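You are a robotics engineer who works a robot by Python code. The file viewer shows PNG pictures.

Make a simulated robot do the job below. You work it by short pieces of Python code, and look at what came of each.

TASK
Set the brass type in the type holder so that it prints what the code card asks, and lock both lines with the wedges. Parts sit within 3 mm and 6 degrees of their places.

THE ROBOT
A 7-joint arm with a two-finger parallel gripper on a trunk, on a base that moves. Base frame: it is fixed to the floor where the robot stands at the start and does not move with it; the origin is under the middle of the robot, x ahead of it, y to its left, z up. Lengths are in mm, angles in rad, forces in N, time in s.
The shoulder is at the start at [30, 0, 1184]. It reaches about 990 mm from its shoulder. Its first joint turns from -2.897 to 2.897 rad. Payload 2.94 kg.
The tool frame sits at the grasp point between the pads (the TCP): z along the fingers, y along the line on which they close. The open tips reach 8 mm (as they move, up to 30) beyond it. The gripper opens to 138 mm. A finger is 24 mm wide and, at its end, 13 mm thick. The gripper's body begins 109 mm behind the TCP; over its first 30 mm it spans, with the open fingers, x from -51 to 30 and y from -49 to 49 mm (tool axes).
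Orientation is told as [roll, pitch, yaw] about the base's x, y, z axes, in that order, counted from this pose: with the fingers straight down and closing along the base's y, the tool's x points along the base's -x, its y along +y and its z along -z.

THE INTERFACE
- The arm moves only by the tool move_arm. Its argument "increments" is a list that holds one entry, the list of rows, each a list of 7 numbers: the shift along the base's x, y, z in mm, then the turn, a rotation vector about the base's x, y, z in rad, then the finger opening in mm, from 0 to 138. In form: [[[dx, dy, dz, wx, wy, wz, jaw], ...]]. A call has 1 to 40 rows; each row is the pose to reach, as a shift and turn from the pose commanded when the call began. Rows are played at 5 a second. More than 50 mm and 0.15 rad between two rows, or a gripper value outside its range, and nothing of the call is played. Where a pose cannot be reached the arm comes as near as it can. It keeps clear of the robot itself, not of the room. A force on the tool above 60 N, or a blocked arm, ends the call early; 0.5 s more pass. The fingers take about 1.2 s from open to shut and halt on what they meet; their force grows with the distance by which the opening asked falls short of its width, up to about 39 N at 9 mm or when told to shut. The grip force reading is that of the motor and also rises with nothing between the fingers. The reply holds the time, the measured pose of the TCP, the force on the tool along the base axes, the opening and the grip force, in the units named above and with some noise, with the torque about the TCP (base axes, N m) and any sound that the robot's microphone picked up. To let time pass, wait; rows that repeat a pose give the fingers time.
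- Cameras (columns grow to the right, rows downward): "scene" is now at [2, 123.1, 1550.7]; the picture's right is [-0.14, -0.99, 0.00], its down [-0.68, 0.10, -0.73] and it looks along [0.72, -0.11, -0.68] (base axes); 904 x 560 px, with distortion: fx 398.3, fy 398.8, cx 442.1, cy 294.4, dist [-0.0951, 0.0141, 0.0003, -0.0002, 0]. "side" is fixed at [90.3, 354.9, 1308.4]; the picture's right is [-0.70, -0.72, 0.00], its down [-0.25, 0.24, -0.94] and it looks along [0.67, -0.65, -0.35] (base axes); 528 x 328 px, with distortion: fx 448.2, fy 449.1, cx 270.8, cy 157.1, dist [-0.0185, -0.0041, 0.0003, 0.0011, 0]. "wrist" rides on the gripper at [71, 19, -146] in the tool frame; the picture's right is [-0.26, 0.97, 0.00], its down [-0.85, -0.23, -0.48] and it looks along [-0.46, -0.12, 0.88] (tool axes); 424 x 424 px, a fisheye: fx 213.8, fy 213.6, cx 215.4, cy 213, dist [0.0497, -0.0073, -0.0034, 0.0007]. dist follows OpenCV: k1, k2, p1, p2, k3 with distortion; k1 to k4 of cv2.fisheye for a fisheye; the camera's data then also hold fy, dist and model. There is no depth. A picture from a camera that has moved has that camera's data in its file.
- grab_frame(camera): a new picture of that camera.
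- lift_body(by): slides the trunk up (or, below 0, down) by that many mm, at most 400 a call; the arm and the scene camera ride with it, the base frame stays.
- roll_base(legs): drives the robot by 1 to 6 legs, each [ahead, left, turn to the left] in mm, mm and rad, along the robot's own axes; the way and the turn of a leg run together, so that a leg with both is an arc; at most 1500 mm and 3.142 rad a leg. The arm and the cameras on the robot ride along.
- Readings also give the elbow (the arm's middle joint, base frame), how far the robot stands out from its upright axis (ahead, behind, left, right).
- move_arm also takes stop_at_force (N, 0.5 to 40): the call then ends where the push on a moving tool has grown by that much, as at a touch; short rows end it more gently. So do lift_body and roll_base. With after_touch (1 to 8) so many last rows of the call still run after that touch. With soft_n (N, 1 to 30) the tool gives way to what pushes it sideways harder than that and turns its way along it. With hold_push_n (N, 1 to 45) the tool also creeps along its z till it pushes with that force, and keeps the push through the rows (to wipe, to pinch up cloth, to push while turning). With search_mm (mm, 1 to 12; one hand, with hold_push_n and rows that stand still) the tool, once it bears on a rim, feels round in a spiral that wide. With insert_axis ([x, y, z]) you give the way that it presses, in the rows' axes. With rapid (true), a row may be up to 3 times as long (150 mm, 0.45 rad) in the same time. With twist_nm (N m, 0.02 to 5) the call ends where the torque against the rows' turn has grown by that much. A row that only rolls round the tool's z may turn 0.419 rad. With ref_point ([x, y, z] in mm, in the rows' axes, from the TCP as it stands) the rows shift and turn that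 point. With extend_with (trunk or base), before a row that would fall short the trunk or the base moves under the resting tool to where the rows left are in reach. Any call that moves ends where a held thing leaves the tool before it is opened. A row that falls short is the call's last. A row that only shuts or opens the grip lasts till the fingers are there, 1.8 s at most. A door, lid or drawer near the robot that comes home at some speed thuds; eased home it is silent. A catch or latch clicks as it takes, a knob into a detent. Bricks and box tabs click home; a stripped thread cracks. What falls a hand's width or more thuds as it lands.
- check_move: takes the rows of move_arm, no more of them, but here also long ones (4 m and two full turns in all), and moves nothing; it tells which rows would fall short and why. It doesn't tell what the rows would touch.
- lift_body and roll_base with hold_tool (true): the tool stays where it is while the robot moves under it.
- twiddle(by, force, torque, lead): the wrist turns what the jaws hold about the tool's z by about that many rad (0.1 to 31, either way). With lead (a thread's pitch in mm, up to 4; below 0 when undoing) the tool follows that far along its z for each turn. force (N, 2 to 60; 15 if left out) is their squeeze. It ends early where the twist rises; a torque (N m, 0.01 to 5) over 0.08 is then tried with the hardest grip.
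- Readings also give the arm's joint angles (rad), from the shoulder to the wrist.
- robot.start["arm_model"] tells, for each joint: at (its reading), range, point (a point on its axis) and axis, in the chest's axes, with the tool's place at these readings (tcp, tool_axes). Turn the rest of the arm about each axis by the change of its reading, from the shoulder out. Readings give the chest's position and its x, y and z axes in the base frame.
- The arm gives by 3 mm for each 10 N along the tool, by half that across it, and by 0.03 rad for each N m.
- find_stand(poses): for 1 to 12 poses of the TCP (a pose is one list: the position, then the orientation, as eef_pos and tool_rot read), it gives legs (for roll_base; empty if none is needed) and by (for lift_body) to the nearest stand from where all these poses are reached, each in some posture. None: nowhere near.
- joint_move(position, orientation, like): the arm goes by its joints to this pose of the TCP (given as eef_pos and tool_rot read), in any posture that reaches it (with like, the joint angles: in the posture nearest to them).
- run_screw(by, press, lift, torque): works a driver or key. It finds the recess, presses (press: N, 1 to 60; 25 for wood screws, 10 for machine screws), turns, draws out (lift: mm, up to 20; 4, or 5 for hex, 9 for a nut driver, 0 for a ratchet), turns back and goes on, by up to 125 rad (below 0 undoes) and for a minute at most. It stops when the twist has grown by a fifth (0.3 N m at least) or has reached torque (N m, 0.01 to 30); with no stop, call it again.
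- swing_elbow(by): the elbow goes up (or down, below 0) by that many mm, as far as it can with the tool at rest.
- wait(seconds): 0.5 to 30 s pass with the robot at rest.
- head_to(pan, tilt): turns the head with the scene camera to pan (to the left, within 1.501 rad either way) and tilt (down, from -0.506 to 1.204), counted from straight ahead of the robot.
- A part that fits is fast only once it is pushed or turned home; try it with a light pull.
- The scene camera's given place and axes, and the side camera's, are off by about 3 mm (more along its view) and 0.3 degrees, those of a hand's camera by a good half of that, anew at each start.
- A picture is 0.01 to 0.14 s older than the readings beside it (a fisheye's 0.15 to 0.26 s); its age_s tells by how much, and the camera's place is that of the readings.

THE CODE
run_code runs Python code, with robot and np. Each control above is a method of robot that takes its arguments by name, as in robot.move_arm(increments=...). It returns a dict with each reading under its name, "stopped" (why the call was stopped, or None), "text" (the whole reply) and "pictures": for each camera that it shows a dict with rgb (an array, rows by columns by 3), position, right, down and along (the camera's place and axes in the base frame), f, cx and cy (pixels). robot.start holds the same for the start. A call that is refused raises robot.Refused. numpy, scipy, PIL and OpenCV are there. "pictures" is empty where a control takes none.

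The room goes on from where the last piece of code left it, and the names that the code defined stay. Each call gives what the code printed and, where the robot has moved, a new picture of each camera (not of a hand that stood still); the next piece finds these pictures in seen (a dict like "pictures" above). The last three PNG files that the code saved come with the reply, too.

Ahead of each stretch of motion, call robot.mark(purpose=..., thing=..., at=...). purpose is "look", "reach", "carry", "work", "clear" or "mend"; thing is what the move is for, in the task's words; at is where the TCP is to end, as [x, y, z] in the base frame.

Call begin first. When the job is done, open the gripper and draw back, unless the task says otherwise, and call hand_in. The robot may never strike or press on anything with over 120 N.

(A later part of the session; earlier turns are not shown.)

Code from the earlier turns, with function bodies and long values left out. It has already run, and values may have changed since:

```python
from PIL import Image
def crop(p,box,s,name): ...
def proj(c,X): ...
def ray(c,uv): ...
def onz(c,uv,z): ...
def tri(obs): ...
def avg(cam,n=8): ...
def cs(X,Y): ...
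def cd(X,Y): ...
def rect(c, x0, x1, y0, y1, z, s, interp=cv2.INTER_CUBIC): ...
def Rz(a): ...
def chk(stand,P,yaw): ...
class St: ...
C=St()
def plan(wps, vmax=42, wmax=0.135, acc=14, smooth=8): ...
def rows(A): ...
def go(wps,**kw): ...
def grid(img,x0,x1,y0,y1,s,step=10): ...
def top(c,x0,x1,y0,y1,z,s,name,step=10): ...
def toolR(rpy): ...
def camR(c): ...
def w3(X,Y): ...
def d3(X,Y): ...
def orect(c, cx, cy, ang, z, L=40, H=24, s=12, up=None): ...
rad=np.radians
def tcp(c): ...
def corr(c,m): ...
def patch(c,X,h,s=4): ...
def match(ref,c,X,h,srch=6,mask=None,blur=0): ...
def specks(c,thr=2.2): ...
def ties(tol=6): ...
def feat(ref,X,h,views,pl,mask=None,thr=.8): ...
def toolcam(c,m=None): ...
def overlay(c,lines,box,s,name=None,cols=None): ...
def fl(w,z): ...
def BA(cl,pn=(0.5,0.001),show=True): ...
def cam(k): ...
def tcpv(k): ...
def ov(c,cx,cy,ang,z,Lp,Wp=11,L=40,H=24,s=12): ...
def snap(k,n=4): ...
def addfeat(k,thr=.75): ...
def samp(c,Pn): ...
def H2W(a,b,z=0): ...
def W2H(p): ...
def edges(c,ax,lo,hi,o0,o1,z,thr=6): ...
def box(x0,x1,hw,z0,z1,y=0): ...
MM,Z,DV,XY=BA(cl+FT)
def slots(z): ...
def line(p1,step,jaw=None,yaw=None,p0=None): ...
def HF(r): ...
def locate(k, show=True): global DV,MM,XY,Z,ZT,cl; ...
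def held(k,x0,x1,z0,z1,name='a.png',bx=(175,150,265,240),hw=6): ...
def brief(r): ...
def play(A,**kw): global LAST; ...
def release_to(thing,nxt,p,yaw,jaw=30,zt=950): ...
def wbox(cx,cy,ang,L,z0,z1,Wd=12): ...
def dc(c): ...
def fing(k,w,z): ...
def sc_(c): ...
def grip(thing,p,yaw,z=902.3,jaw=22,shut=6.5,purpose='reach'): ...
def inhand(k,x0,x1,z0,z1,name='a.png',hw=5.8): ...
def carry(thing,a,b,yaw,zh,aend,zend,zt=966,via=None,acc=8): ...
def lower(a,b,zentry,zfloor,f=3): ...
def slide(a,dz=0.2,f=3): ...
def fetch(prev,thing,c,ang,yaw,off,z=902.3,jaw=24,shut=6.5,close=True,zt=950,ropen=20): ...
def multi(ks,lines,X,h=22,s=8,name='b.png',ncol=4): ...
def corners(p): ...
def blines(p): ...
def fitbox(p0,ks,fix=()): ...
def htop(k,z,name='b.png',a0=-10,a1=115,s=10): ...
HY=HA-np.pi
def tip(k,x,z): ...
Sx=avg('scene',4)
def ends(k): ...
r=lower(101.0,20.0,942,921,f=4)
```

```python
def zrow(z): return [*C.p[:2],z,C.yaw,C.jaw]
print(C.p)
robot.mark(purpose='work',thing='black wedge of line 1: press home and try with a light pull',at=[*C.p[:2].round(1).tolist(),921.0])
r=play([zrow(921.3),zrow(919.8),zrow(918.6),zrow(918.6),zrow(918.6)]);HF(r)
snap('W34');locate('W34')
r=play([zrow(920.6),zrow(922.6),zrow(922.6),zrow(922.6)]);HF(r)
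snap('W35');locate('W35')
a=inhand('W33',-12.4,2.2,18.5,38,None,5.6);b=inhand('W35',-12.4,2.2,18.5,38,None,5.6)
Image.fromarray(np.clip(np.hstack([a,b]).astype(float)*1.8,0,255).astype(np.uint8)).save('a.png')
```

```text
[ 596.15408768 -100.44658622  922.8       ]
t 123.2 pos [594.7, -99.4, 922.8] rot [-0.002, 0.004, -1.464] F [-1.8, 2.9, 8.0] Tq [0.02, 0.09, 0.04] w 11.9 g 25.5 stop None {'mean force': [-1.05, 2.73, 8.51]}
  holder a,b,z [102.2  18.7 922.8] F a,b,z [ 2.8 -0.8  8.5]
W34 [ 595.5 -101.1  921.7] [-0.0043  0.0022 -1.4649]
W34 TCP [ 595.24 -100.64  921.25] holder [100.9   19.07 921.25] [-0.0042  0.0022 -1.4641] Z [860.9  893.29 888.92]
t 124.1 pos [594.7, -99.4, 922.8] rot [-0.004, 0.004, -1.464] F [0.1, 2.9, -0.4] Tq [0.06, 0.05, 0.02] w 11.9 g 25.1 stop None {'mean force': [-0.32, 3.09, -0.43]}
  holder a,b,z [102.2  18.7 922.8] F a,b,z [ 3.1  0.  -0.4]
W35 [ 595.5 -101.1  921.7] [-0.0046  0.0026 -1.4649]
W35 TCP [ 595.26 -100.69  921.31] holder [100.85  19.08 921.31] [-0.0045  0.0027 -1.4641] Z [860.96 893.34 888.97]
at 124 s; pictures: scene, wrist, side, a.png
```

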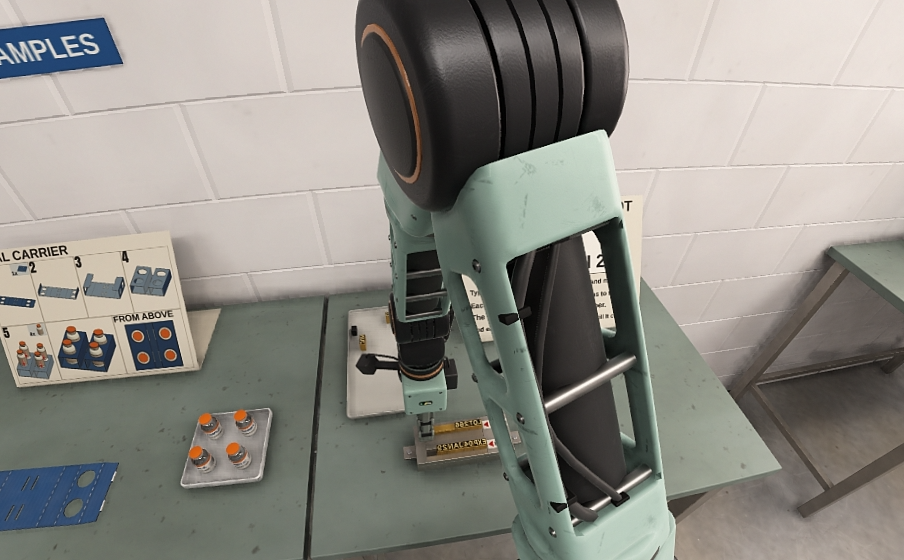

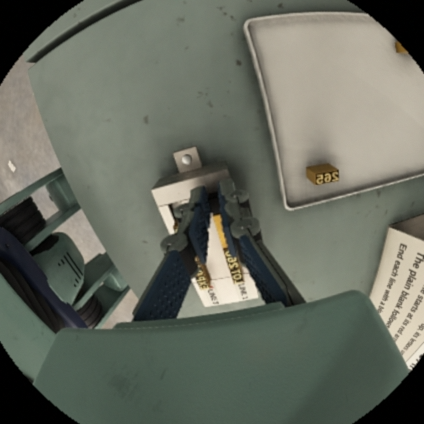

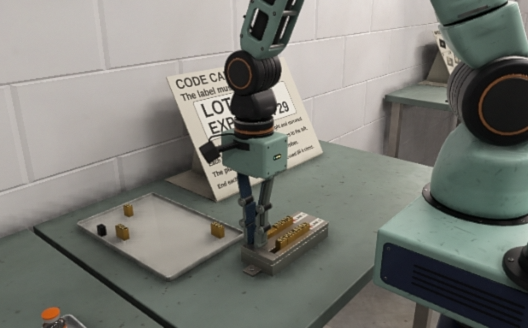

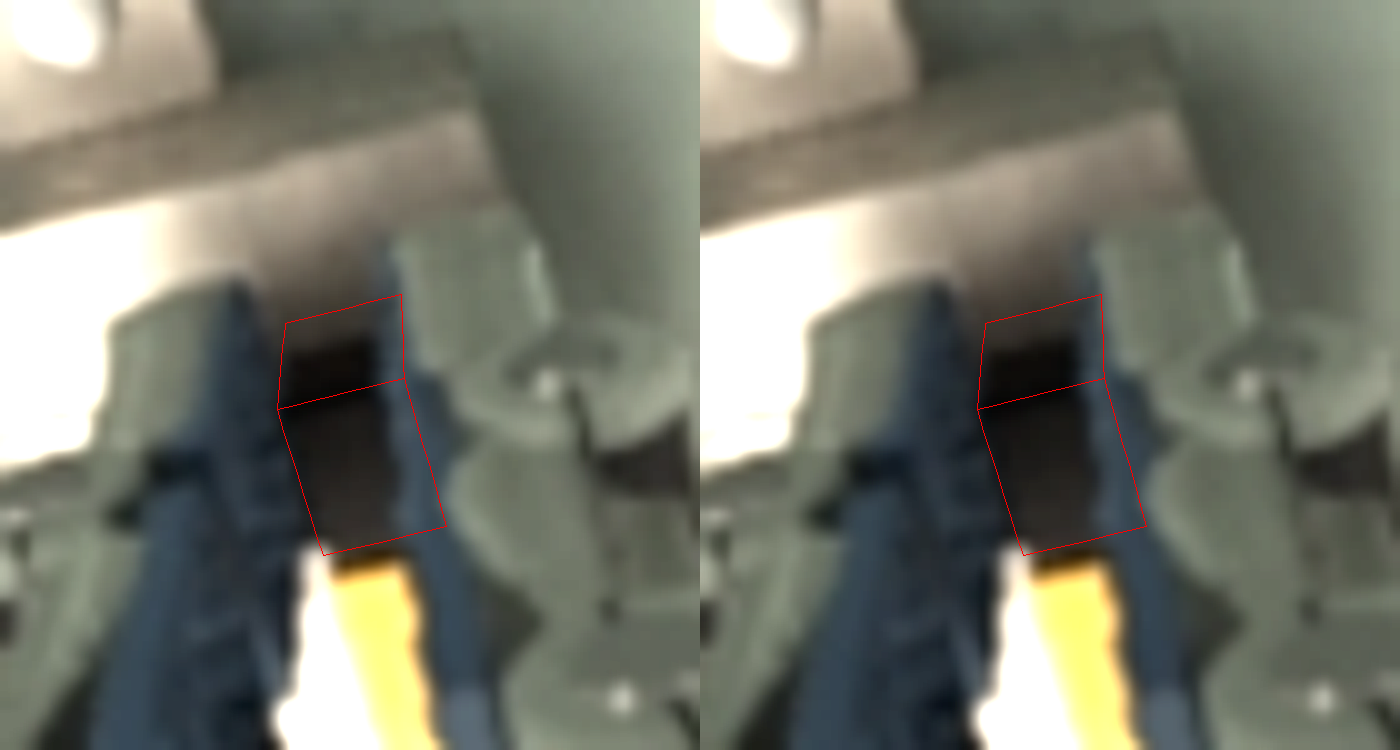

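```python
r=play([zrow(924.3),zrow(924.3),zrow(924.3)]);HF(r)
snap('W36');locate('W36')
ok=r['mean force'][2]<-2 and 'heard' not in r and tcpv('W36')[0][2]<922.1
print(ok)
if ok:
    r=fetch('black wedge of line 1','black wedge for line 2',[862.0,60.1],rad(181),rad(1),5.0,z=902.3,jaw=22,shut=6)
    snap('W37');locate('W37');inhand('W37',-12.5,2.5,18,37.5,hw=5.5);print(r['joint angles'])
    Sx=avg('scene',4);htop(sc_(Sx),906.5,'c.png',s=7);crop(avg('side',4),(235,195,335,280),10,'b.png')
```

```text
t 124.8 pos [594.7, -99.4, 922.8] rot [-0.004, 0.004, -1.464] F [-0.3, 2.8, -5.5] Tq [0.1, 0.02, 0.07] w 11.9 g 25.6 stop None {'mean force': [-0.22, 3.12, -6.79]}
  holder a,b,z [102.2  18.7 922.8] F a,b,z [ 3.1  0.1 -6.8]
W36 [ 595.5 -101.1  921.8] [-0.0048  0.003  -1.4649]
W36 TCP [ 595.32 -100.71  921.32] holder [100.83  19.14 921.32] [-0.0051  0.0029 -1.4642] Z [860.96 893.33 888.97]
True
t 125.8 pos [594.7, -99.4, 922.8] rot [-0.004, 0.002, -1.464] F [-0.4, -0.1, 0.2] Tq [-0.03, 0.05, 0.03] w 19.9 g 0.0 stop None {'mean force': [0.31, 0.62, 0.06]}
t 130.9 pos [857.0, 58.4, 902.3] rot [-0.006, 0.001, 0.017] F [-0.1, -0.2, 0.3] Tq [-0.01, 0.01, 0.02] w 12.1 g 23.0 stop None {'mean force': [0.22, 0.15, -0.08]}
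W37 [857.7  59.  900.6] [-0.0054  0.0002  0.0161]
W37 TCP [857.22  59.13 901.04] holder [231.93 296.55 901.04] [-0.0047  0.      0.0155] Z [860.96 893.33 888.97]
[-0.351, 1.051, 0.066, 1.091, -0.073, 1.005, 0.506]
at 131 s; pictures: scene, wrist, side, a.png, c.png, b.png
```

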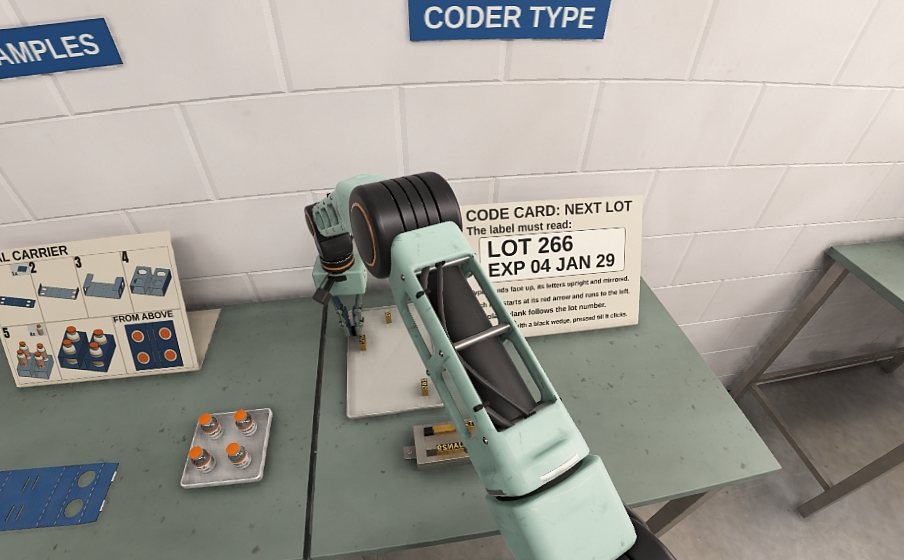

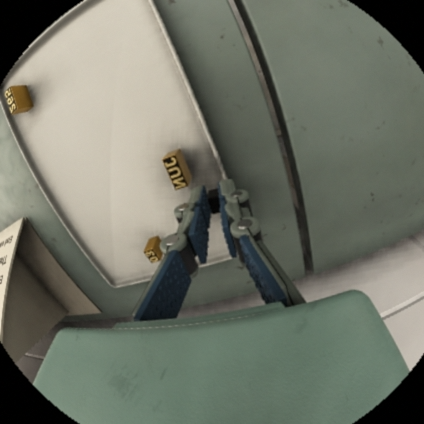

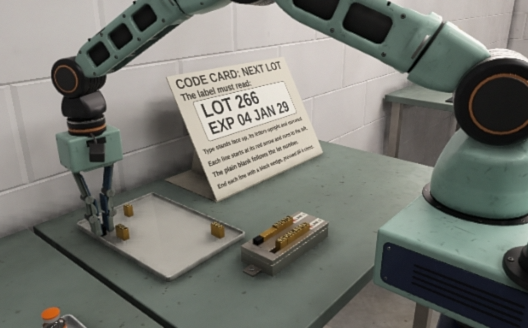

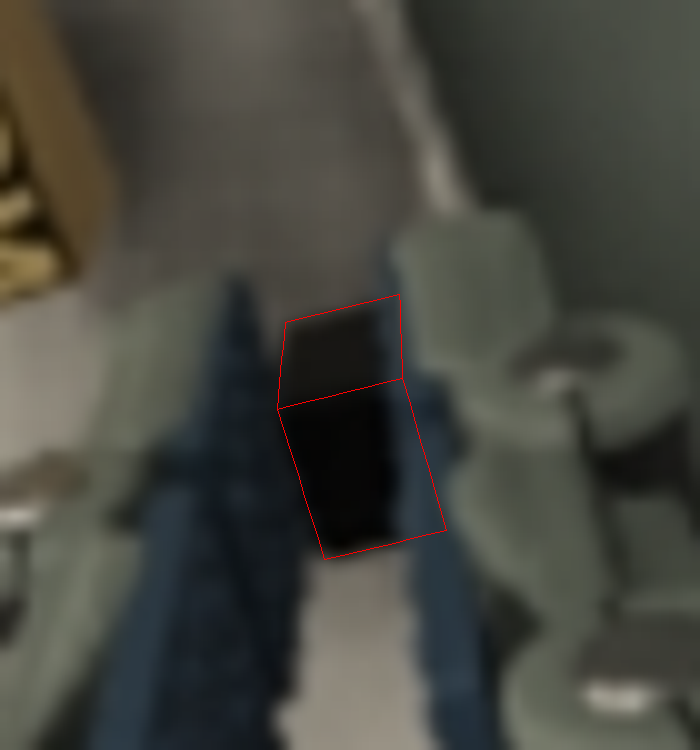

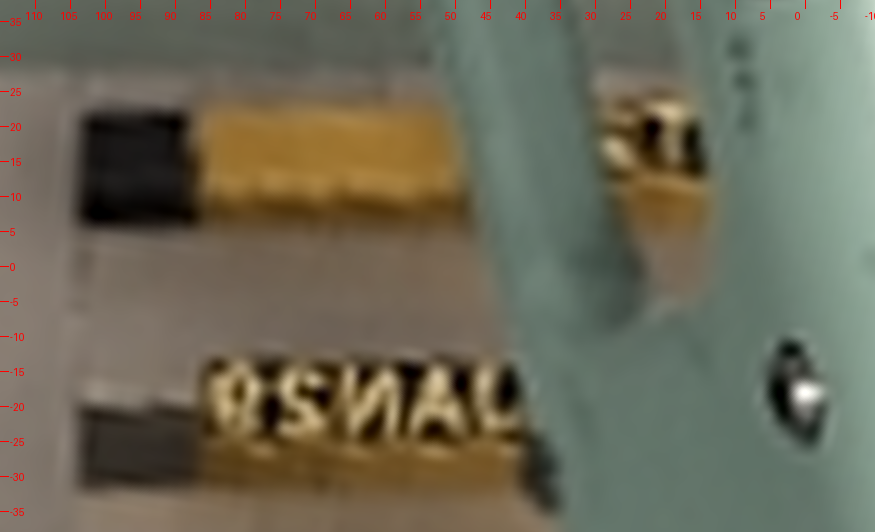

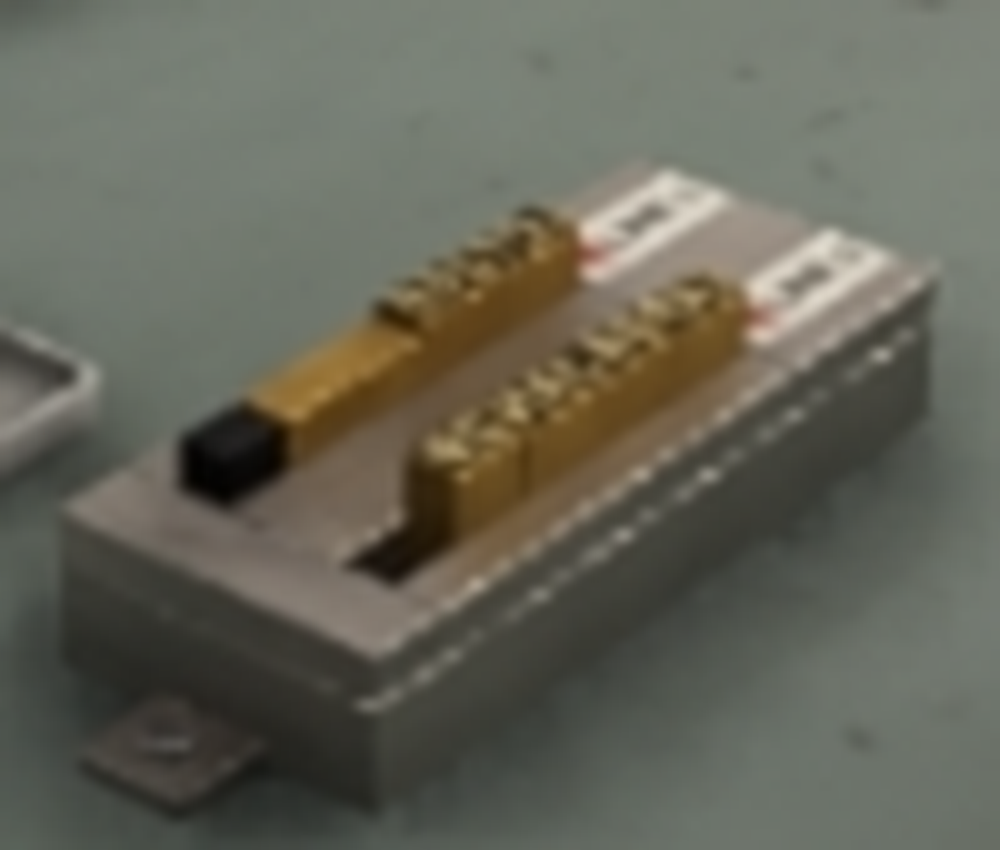

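```python
r=carry('black wedge to the end of line 2',100.1,-18.3,HY,947.5,100.2,919.7,zt=966,acc=7)
snap('W38');locate('W38');held('W38',-11.8,2.9,16.8,36.3,hw=5.6);tip('W38',-11.8,36.3);tip('W38',2.9,36.3)
ends('W38')
```

```text
t 135.1 pos [557.5, -105.3, 946.4] rot [-0.002, 0.0, -1.463] F [-0.3, 0.5, -0.6] Tq [0.01, 0.02, 0.0] w 12.1 g 22.8 stop None {}
[-0.627, 0.269, -0.29, 2.457, 0.183, 0.435, 1.742]
W38 [ 557.4 -106.7  946.5] [-0.0027 -0.0015 -1.4624]
W38 TCP [ 556.83 -106.7   946.58] holder [ 98.96 -19.77 946.58] [-0.0044 -0.0007 -1.4621] Z [860.94 893.3  888.96]
tip [ 87.14 -19.8  910.29]
tip [101.84 -19.83 910.28]
b [(-30.5, 58), (-25.9, -61), (-23.6, 16), (-17.3, -18), (-15.4, 16), (-1.9, 28), (12.1, -42), (25.3, 37), (35.5, -43)]
-23 [(95.4, 22), (103.7, 13), (121.5, -30)]
-8 [(101.3, 15), (121.4, -22)]
15 [(103.7, 37), (121.6, -33)]
blank end [(85.8, -45)] 29 end []
at 135 s; pictures: scene, wrist, side, a.png
```

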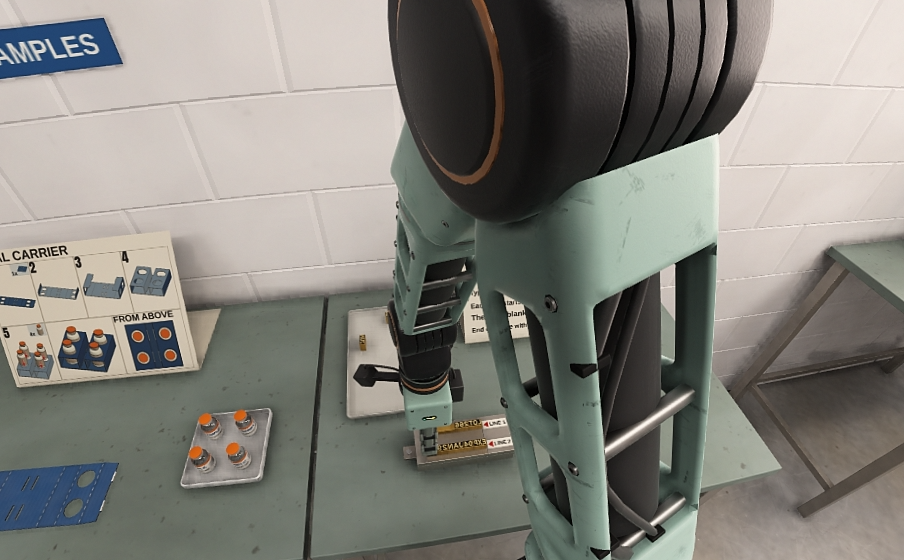

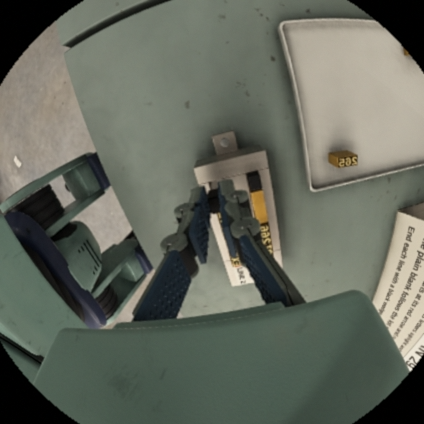

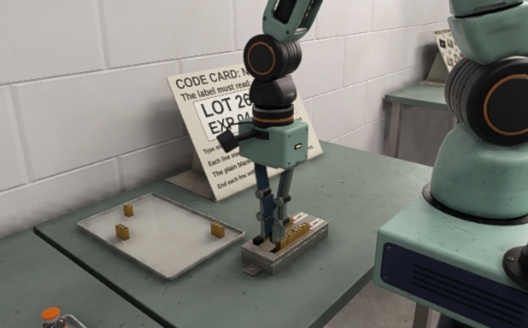

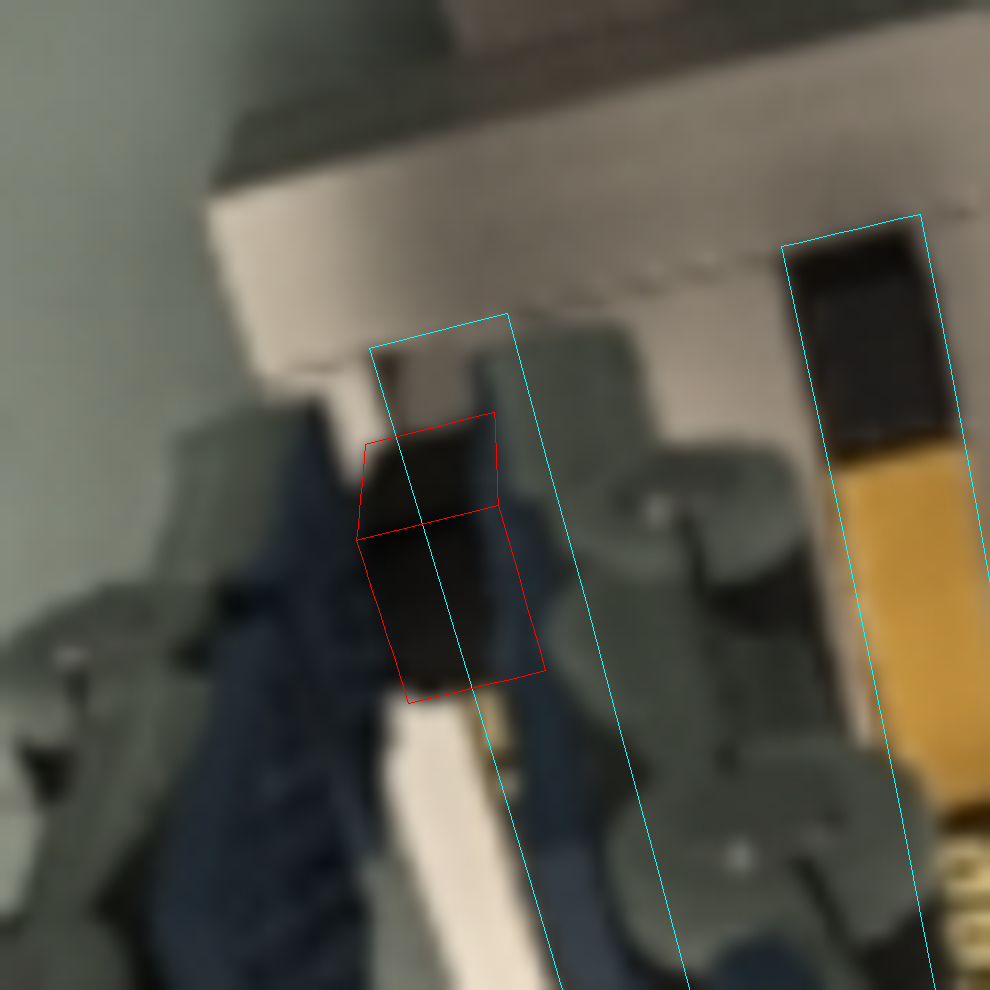

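```python
r=lower(100.7,-17.9,945.5,919.7,f=4)
snap('W39');locate('W39');held('W39',-11.8,2.9,16.8,36.3,hw=5.6);tip('W39',-11.8,36.3);tip('W39',2.9,36.3);print(C.p)
```

```text
t 139.2 pos [557.7, -105.6, 920.5] rot [-0.002, 0.0, -1.463] F [-0.3, 1.1, 0.9] Tq [0.01, 0.01, 0.0] w 12.1 g 23.0 stop stopped in row 18: the force on the tool changed by as much as was asked; the commanded pose now lies on the row's line, as far along as the tool got {}
  holder a,b,z [100.  -18.8 920.5] F a,b,z [ 1.1 -0.2  0.9]
W39 [ 557.6 -106.8  920.9] [-0.002  -0.0018 -1.4631]
W39 TCP [ 557.56 -105.94  920.41] holder [ 99.64 -18.96 920.41] [-0.0018 -0.0013 -1.4623] Z [861.01 893.37 889.02]
tip [ 87.79 -18.9  884.13]
tip [102.49 -18.93 884.11]
[ 558.50055882 -104.7722959   920.5       ]
at 139 s; pictures: scene, wrist, side, a.png
```

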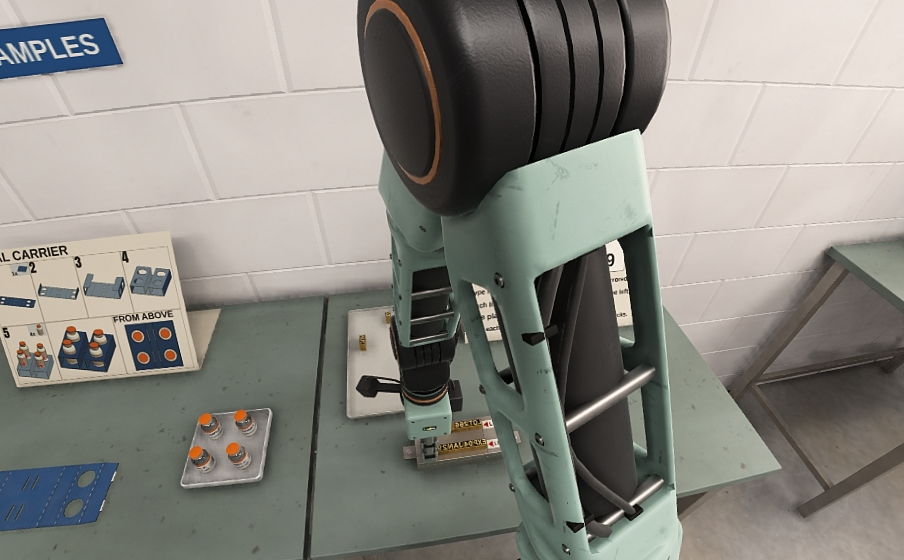

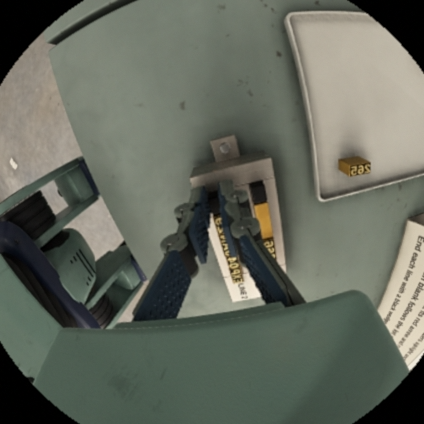

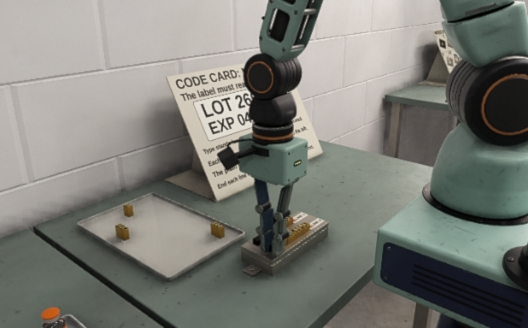

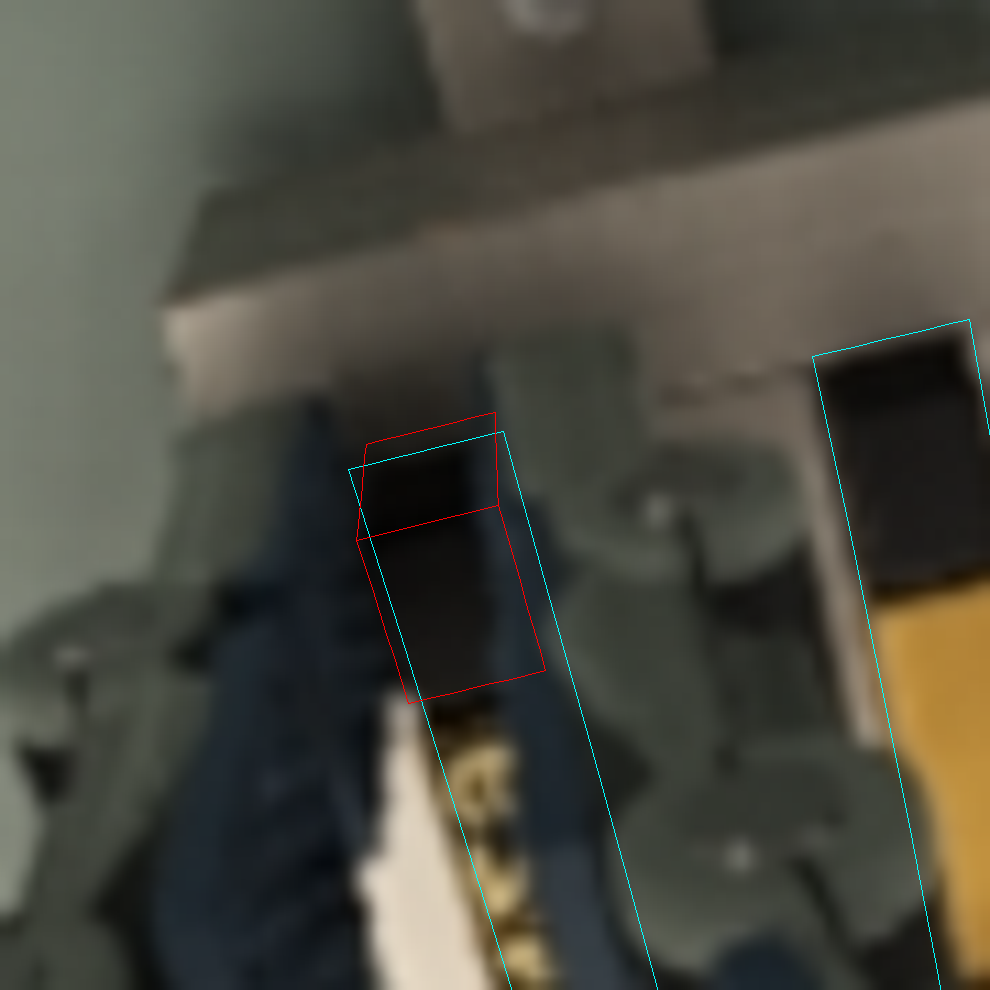

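```python
robot.mark(purpose='work',thing='black wedge of line 2: press till it clicks',at=[*C.p[:2].round(1).tolist(),919.6])
q=H2W(101.1,-18.0,0)
r=play([[*q[:2],z,C.yaw,C.jaw] for z in (919,917.6,916.8,916.8,916.8)]);HF(r)
snap('W40');locate('W40');tip('W40',-11.8,36.3);tip('W40',2.9,36.3)
crop(avg('side',4),(235,195,335,280),10,'b.png')
```

```text
t 140.3 pos [557.7, -105.2, 920.1] rot [-0.002, 0.0, -1.463] F [-0.7, -1.2, 12.0] Tq [0.05, 0.01, -0.03] w 12.1 g 22.8 stop None {'mean force': [-1.17, -0.49, 12.36], 'heard': 'snap'}
  holder a,b,z [100.4 -18.7 920.1] F a,b,z [-0.4 -1.2 12.4]
W40 [ 557.6 -106.3  920.4] [-0.0007 -0.0011 -1.4638]
W40 TCP [ 557.54 -105.57  920.2 ] holder [100.01 -18.94 920.2 ] [-0.0006 -0.0006 -1.4632] Z [861.04 893.41 889.04]
tip [ 88.19 -18.85 883.91]
tip [102.89 -18.86 883.9 ]
at 140 s; pictures: scene, wrist, side, b.png
```

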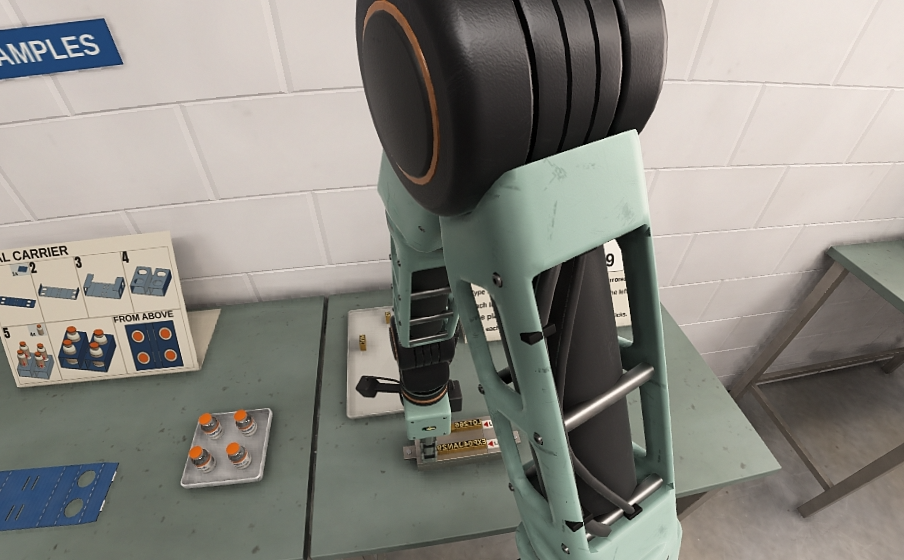

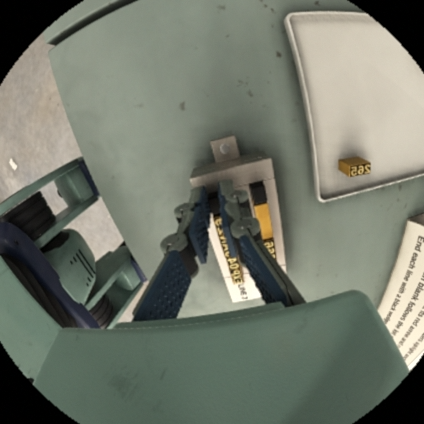

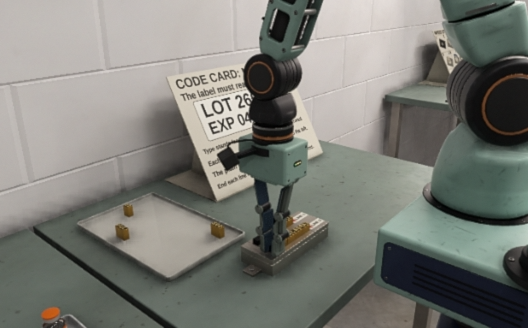

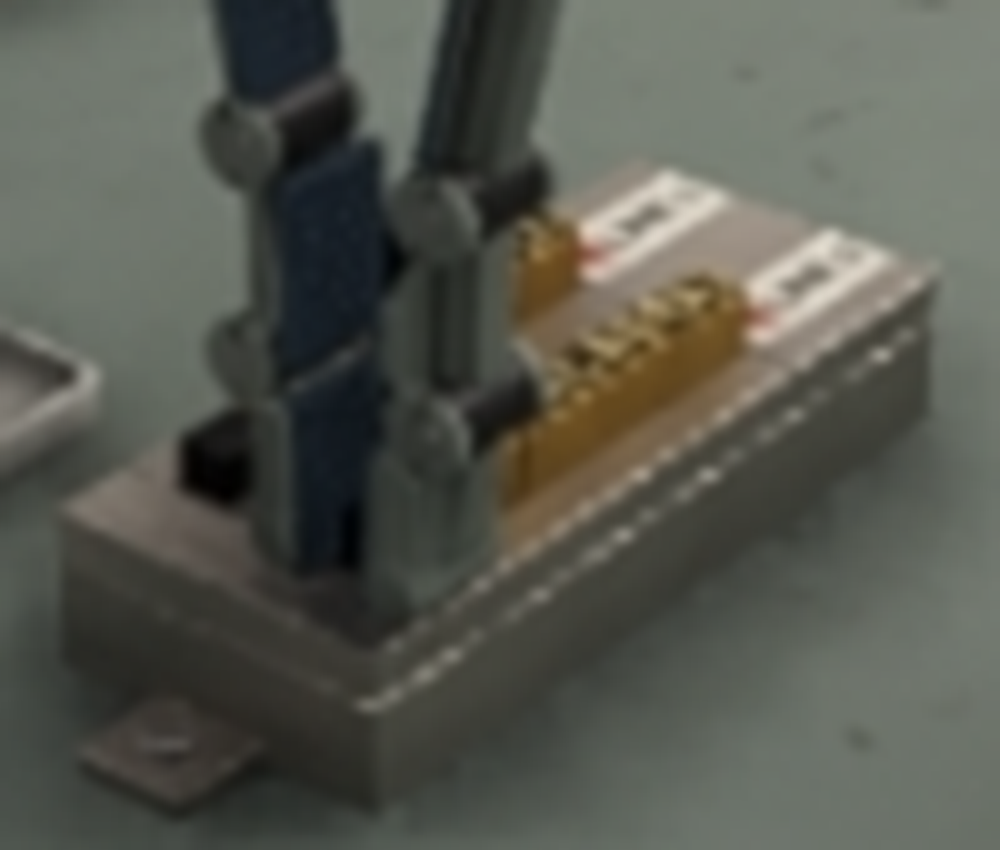

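```python
robot.mark(purpose='work',thing='black wedge of line 2: try with a light pull',at=[*C.p[:2].round(1).tolist(),920.2])
r=play([zrow(919.5),zrow(922.3),zrow(922.3),zrow(922.3)]);HF(r)
snap('W41');locate('W41')
ok=r['mean force'][2]<-2 and 'heard' not in r and tcpv('W41')[0][2]<921
print(ok)
if ok:
    e=H2W(-40,-19,1010)
    robot.mark(purpose='clear',thing='black wedge of line 2 and the type holder',at=e.round(1).tolist())
    play([[*C.p,C.yaw,20]])
    r=play(plan([[*C.p[:2],965,C.yaw,20],[*e,C.yaw,70]],acc=10))
    snap('W42',6);locate('W42');im=htop('W42',907,'a.png')
    Image.fromarray(np.array(im)[25:,::-1]).save('c.png')
    crop(avg('side',4),(235,195,335,280),10,'b.png')
```

```text
t 141.2 pos [557.1, -105.5, 921.3] rot [-0.004, 0.0, -1.463] F [0.4, 0.1, -0.5] Tq [0.05, -0.01, 0.01] w 12.1 g 22.8 stop None {'mean force': [-0.17, 0.09, 0.01], 'heard': 'pop'}
  holder a,b,z [100.1 -19.4 921.3] F a,b,z [ 0.1 -0.2  0. ]
W41 [ 557.4 -106.   922. ] [-0.0026 -0.0014 -1.4622]
W41 TCP [ 557.55 -105.65  921.57] holder [ 99.93 -18.94 921.57] [-0.0023 -0.0013 -1.463 ] Z [861.   893.38 889.  ]
False
at 141 s; pictures: scene, wrist, side
```

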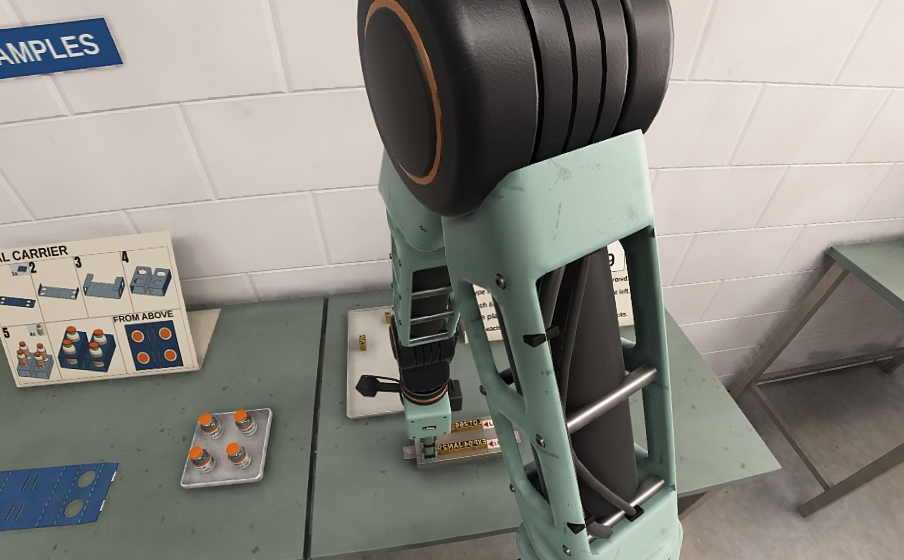

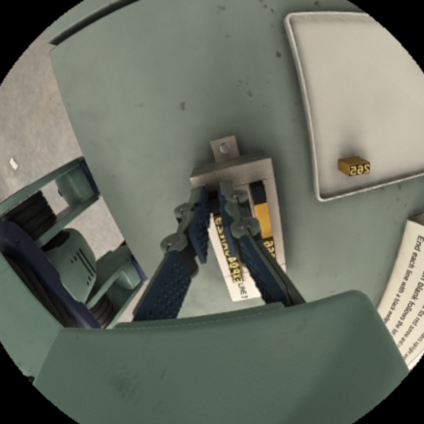

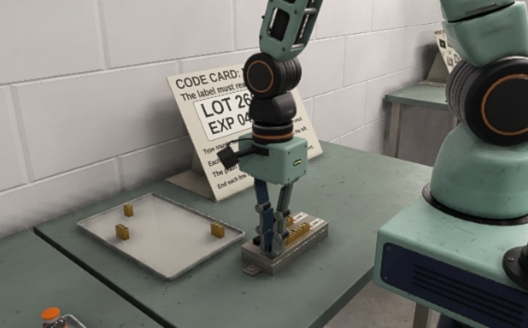

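```python
robot.mark(purpose='mend',thing='black wedge of line 2, freed by the pull: grip it higher',at=[*C.p[:2].round(1).tolist(),922.6])
r=play([[*C.p,C.yaw,17],[*C.p[:2],922.8,C.yaw,17],[*C.p[:2],922.8,C.yaw,6],[*C.p[:2],922.8,C.yaw,6]]);HF(r)
snap('W42');locate('W42');tip('W42',-11.8,38.7);tip('W42',2.9,38.7)
a=inhand('W41',-11.8,2.9,16.8,36.3,None,5.6);b=inhand('W42',-11.8,2.9,19.2,38.7,None,5.6)
Image.fromarray(np.clip(np.hstack([a,b]).astype(float)*1.8,0,255).astype(np.uint8)).save('a.png')
```

```text
t 143.0 pos [557.2, -105.4, 921.5] rot [-0.004, 0.0, -1.463] F [-0.2, 0.4, 0.2] Tq [-0.01, -0.01, -0.01] w 12.1 g 22.7 stop None {'mean force': [0.04, -0.04, 0.05]}
  holder a,b,z [100.2 -19.3 921.5] F a,b,z [-0.  0.  0.]
W42 [ 557.5 -105.9  922.2] [-0.0026 -0.0013 -1.4622]
W42 TCP [ 557.66 -105.66  921.86] holder [ 99.91 -18.83 921.86] [-0.0022 -0.0013 -1.4624] Z [861.   893.38 889.  ]
tip [ 88.06 -18.79 883.18]
tip [102.76 -18.82 883.16]
at 143 s; pictures: scene, wrist, side, a.png
```

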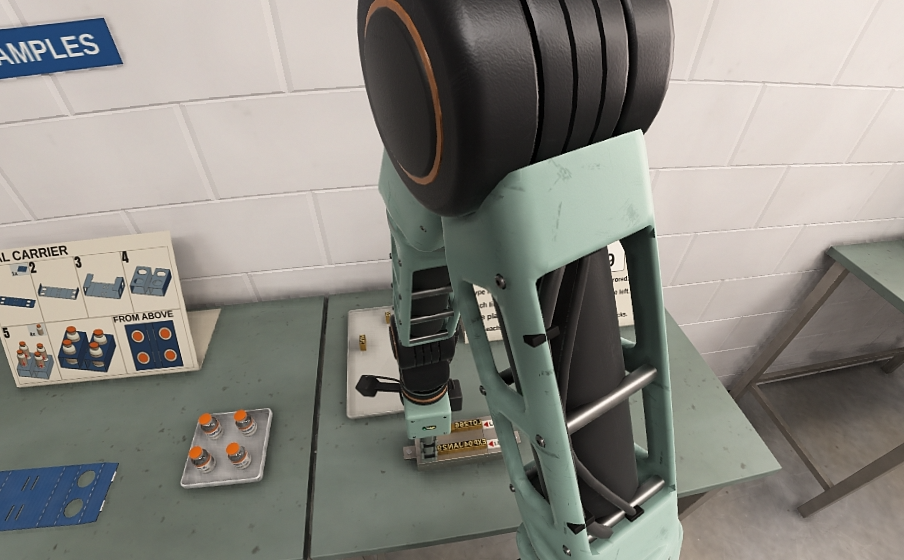

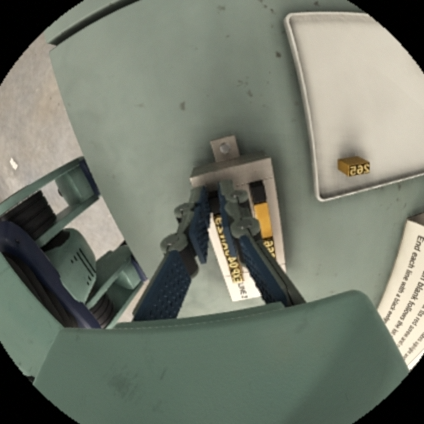

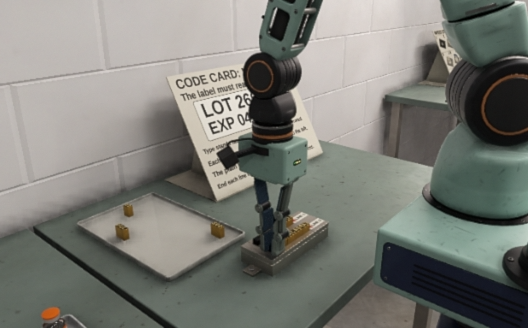

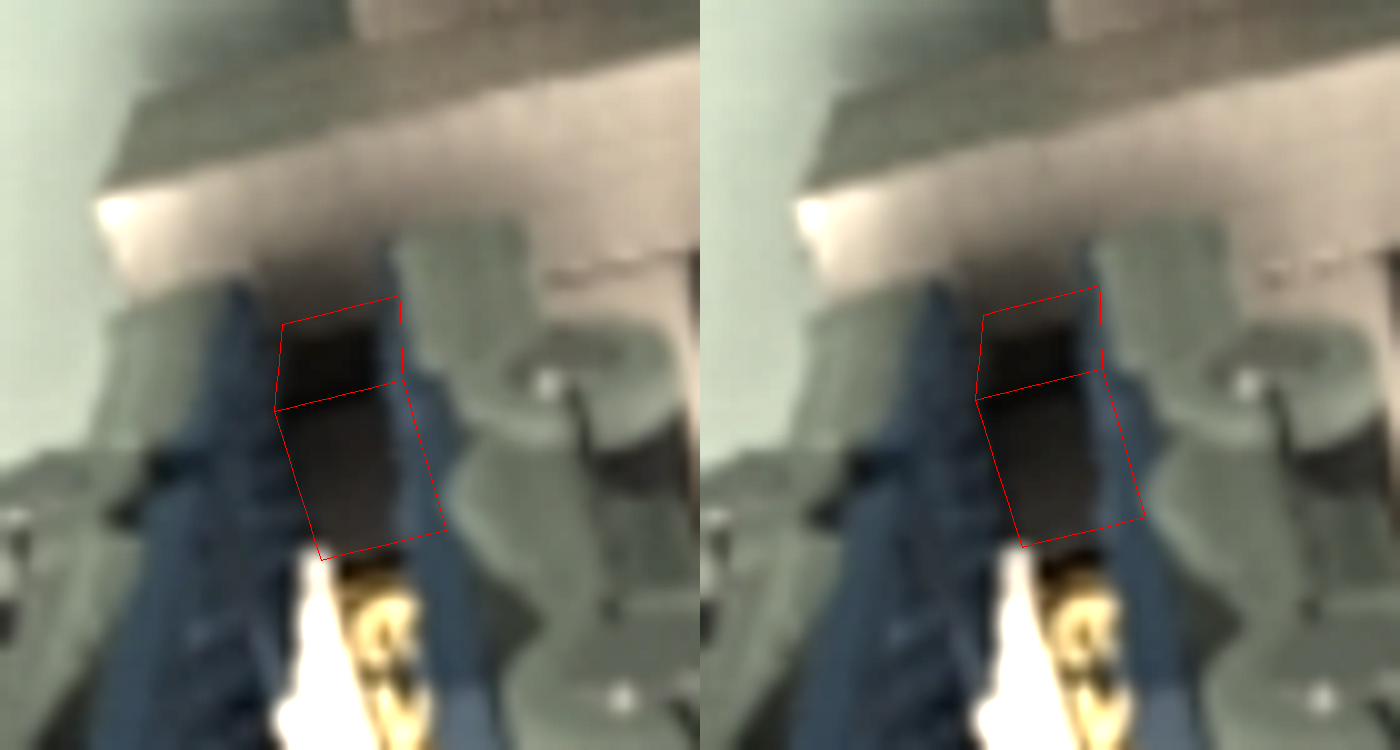

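```python
robot.mark(purpose='work',thing='black wedge of line 2: lift clear and press home again',at=[*C.p[:2].round(1).tolist(),921.0])
r=play([zrow(z) for z in (925,930,935,937)]);HF(r)
snap('W43');locate('W43');tip('W43',-12.2,38);tip('W43',2.5,38)
a=inhand('W38',-11.8,2.9,16.8,36.3,None,5.6);b=inhand('W43',-11.8,2.9,16.8,36.3,None,5.6)
Image.fromarray(np.clip(np.hstack([a,b]).astype(float)*2.2,0,255).astype(np.uint8)).save('a.png')
crop(avg('side',4),(235,195,335,280),10,'b.png')
```

```text
t 144.1 pos [557.3, -105.1, 937.0] rot [-0.002, 0.0, -1.463] F [0.4, 0.0, 1.0] Tq [0.0, -0.01, -0.02] w 12.1 g 22.6 stop None {}
  holder a,b,z [100.5 -19.1 937. ] F a,b,z [-0.   0.4  1. ]
W43 [ 557.5 -105.8  938.1] [-0.0041 -0.0009 -1.4623]
W43 TCP [ 557.99 -105.58  936.24] holder [ 99.95 -18.49 936.24] [-0.0036 -0.0005 -1.4625] Z [861.03 893.43 889.04]
tip [ 87.73 -18.5  898.24]
tip [102.43 -18.53 898.24]
at 144 s; pictures: scene, wrist, side, a.png, b.png
```

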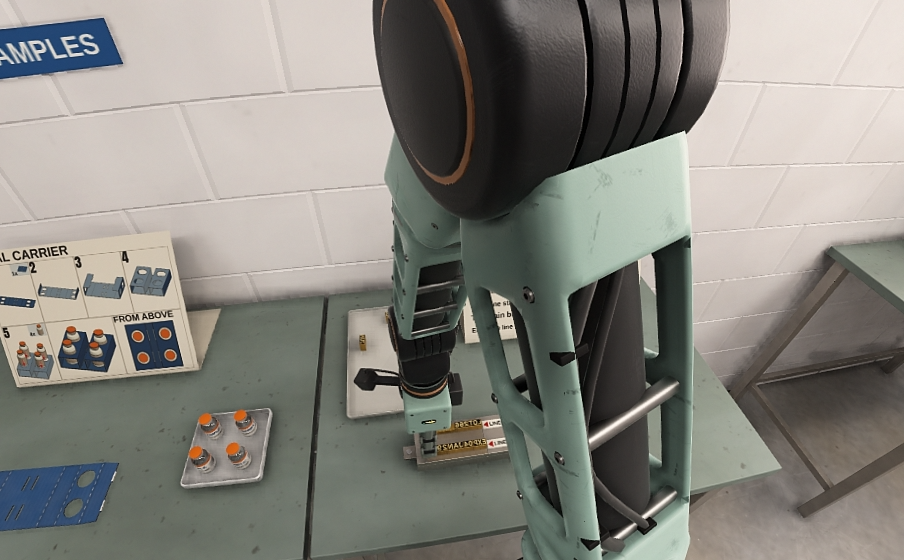

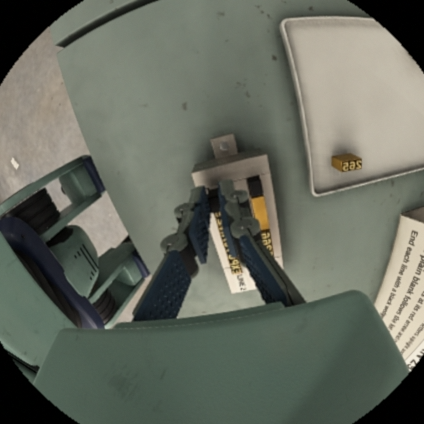

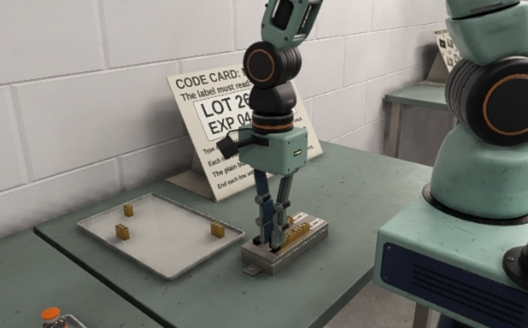

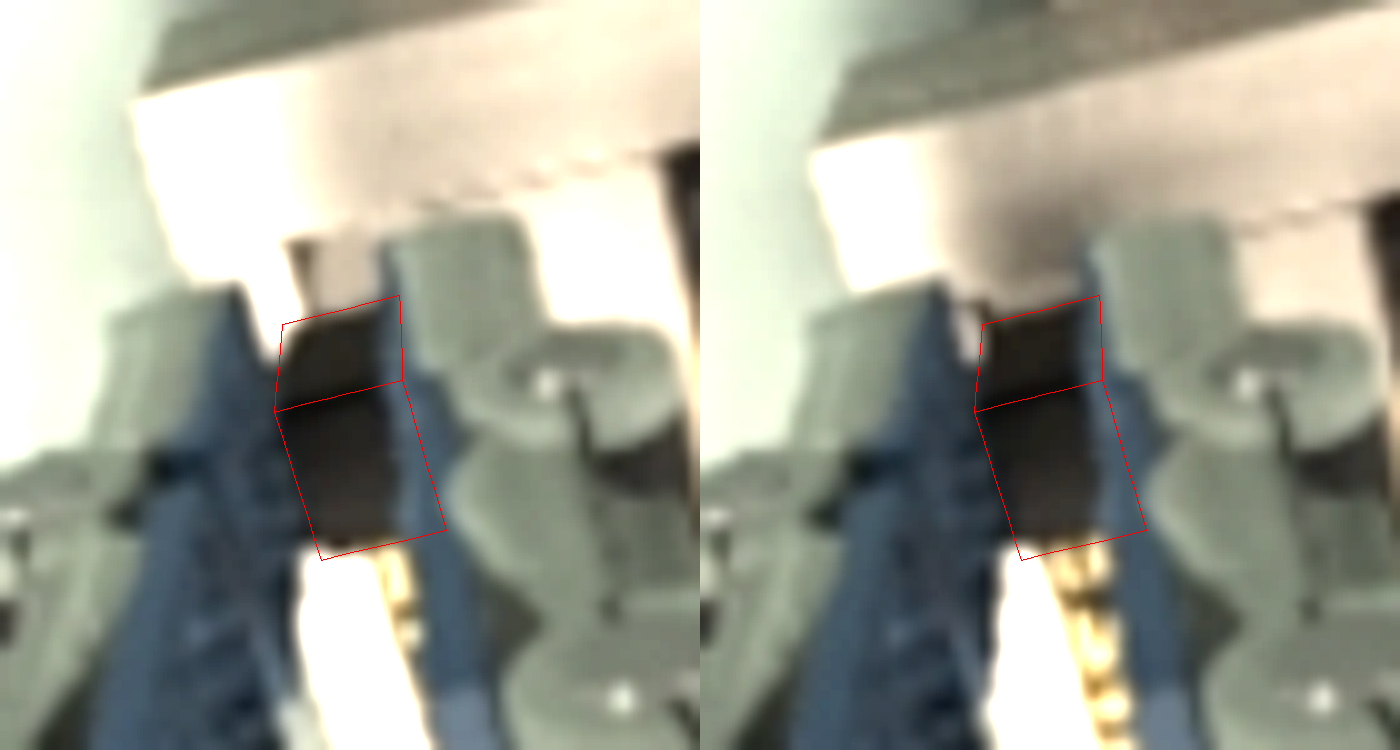

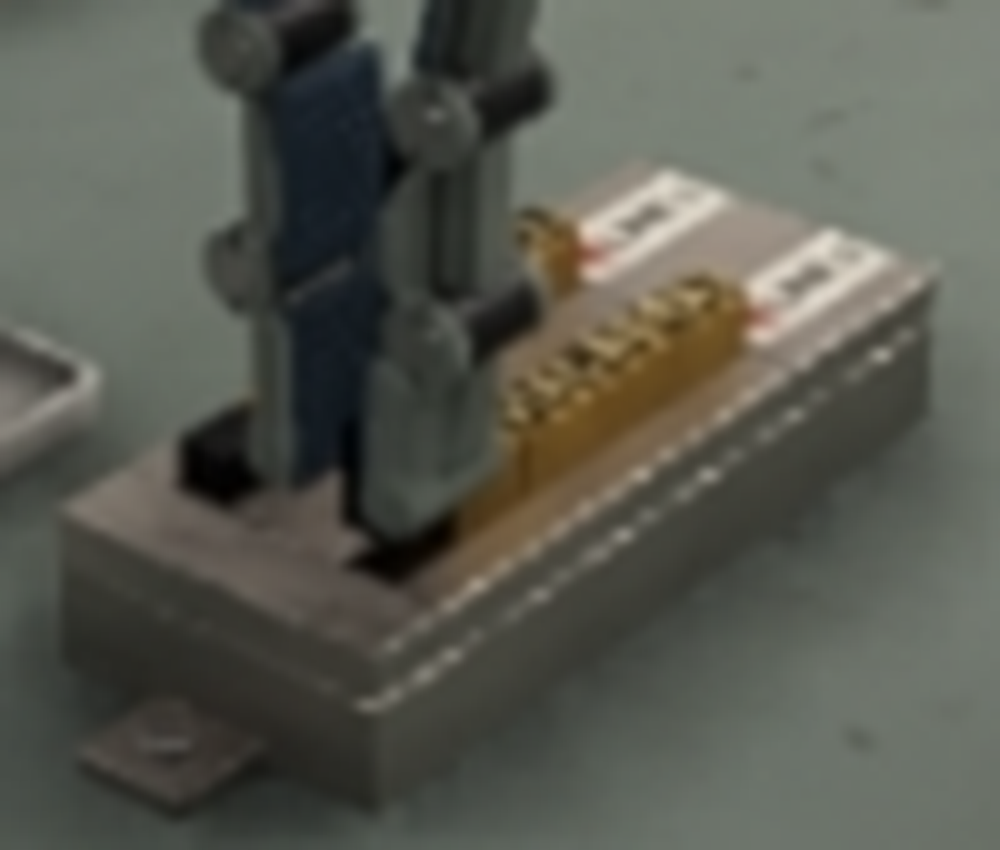

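```python
q=H2W(101.3,-18.2,0)
r=play([[*q[:2],z,C.yaw,C.jaw] for z in (935,933,931,929,927,925,923,921.5,920,918.7,917.5,917.5,917.5)],stop_at_force=20);HF(r)
snap('W44');locate('W44');tip('W44',-11.8,38);tip('W44',2.9,38)
```

```text
t 146.9 pos [557.7, -105.6, 920.4] rot [-0.002, 0.0, -1.463] F [0.2, -0.3, 9.4] Tq [-0.04, 0.06, -0.02] w 12.1 g 22.3 stop None {'mean force': [-1.22, 0.02, 9.1], 'heard': 'snap'}
  holder a,b,z [100.  -18.8 920.4] F a,b,z [ 0.1 -1.2  9.1]
W44 [ 557.5 -105.1  919.9] [-0.004  -0.0018 -1.4614]
W44 TCP [ 557.55 -105.58  920.47] holder [100.   -18.93 920.47] [-0.0033 -0.0024 -1.4621] Z [861.01 893.41 889.01]
tip [ 88.11 -18.93 882.5 ]
tip [102.81 -18.96 882.46]
at 147 s; pictures: scene, wrist, side
```

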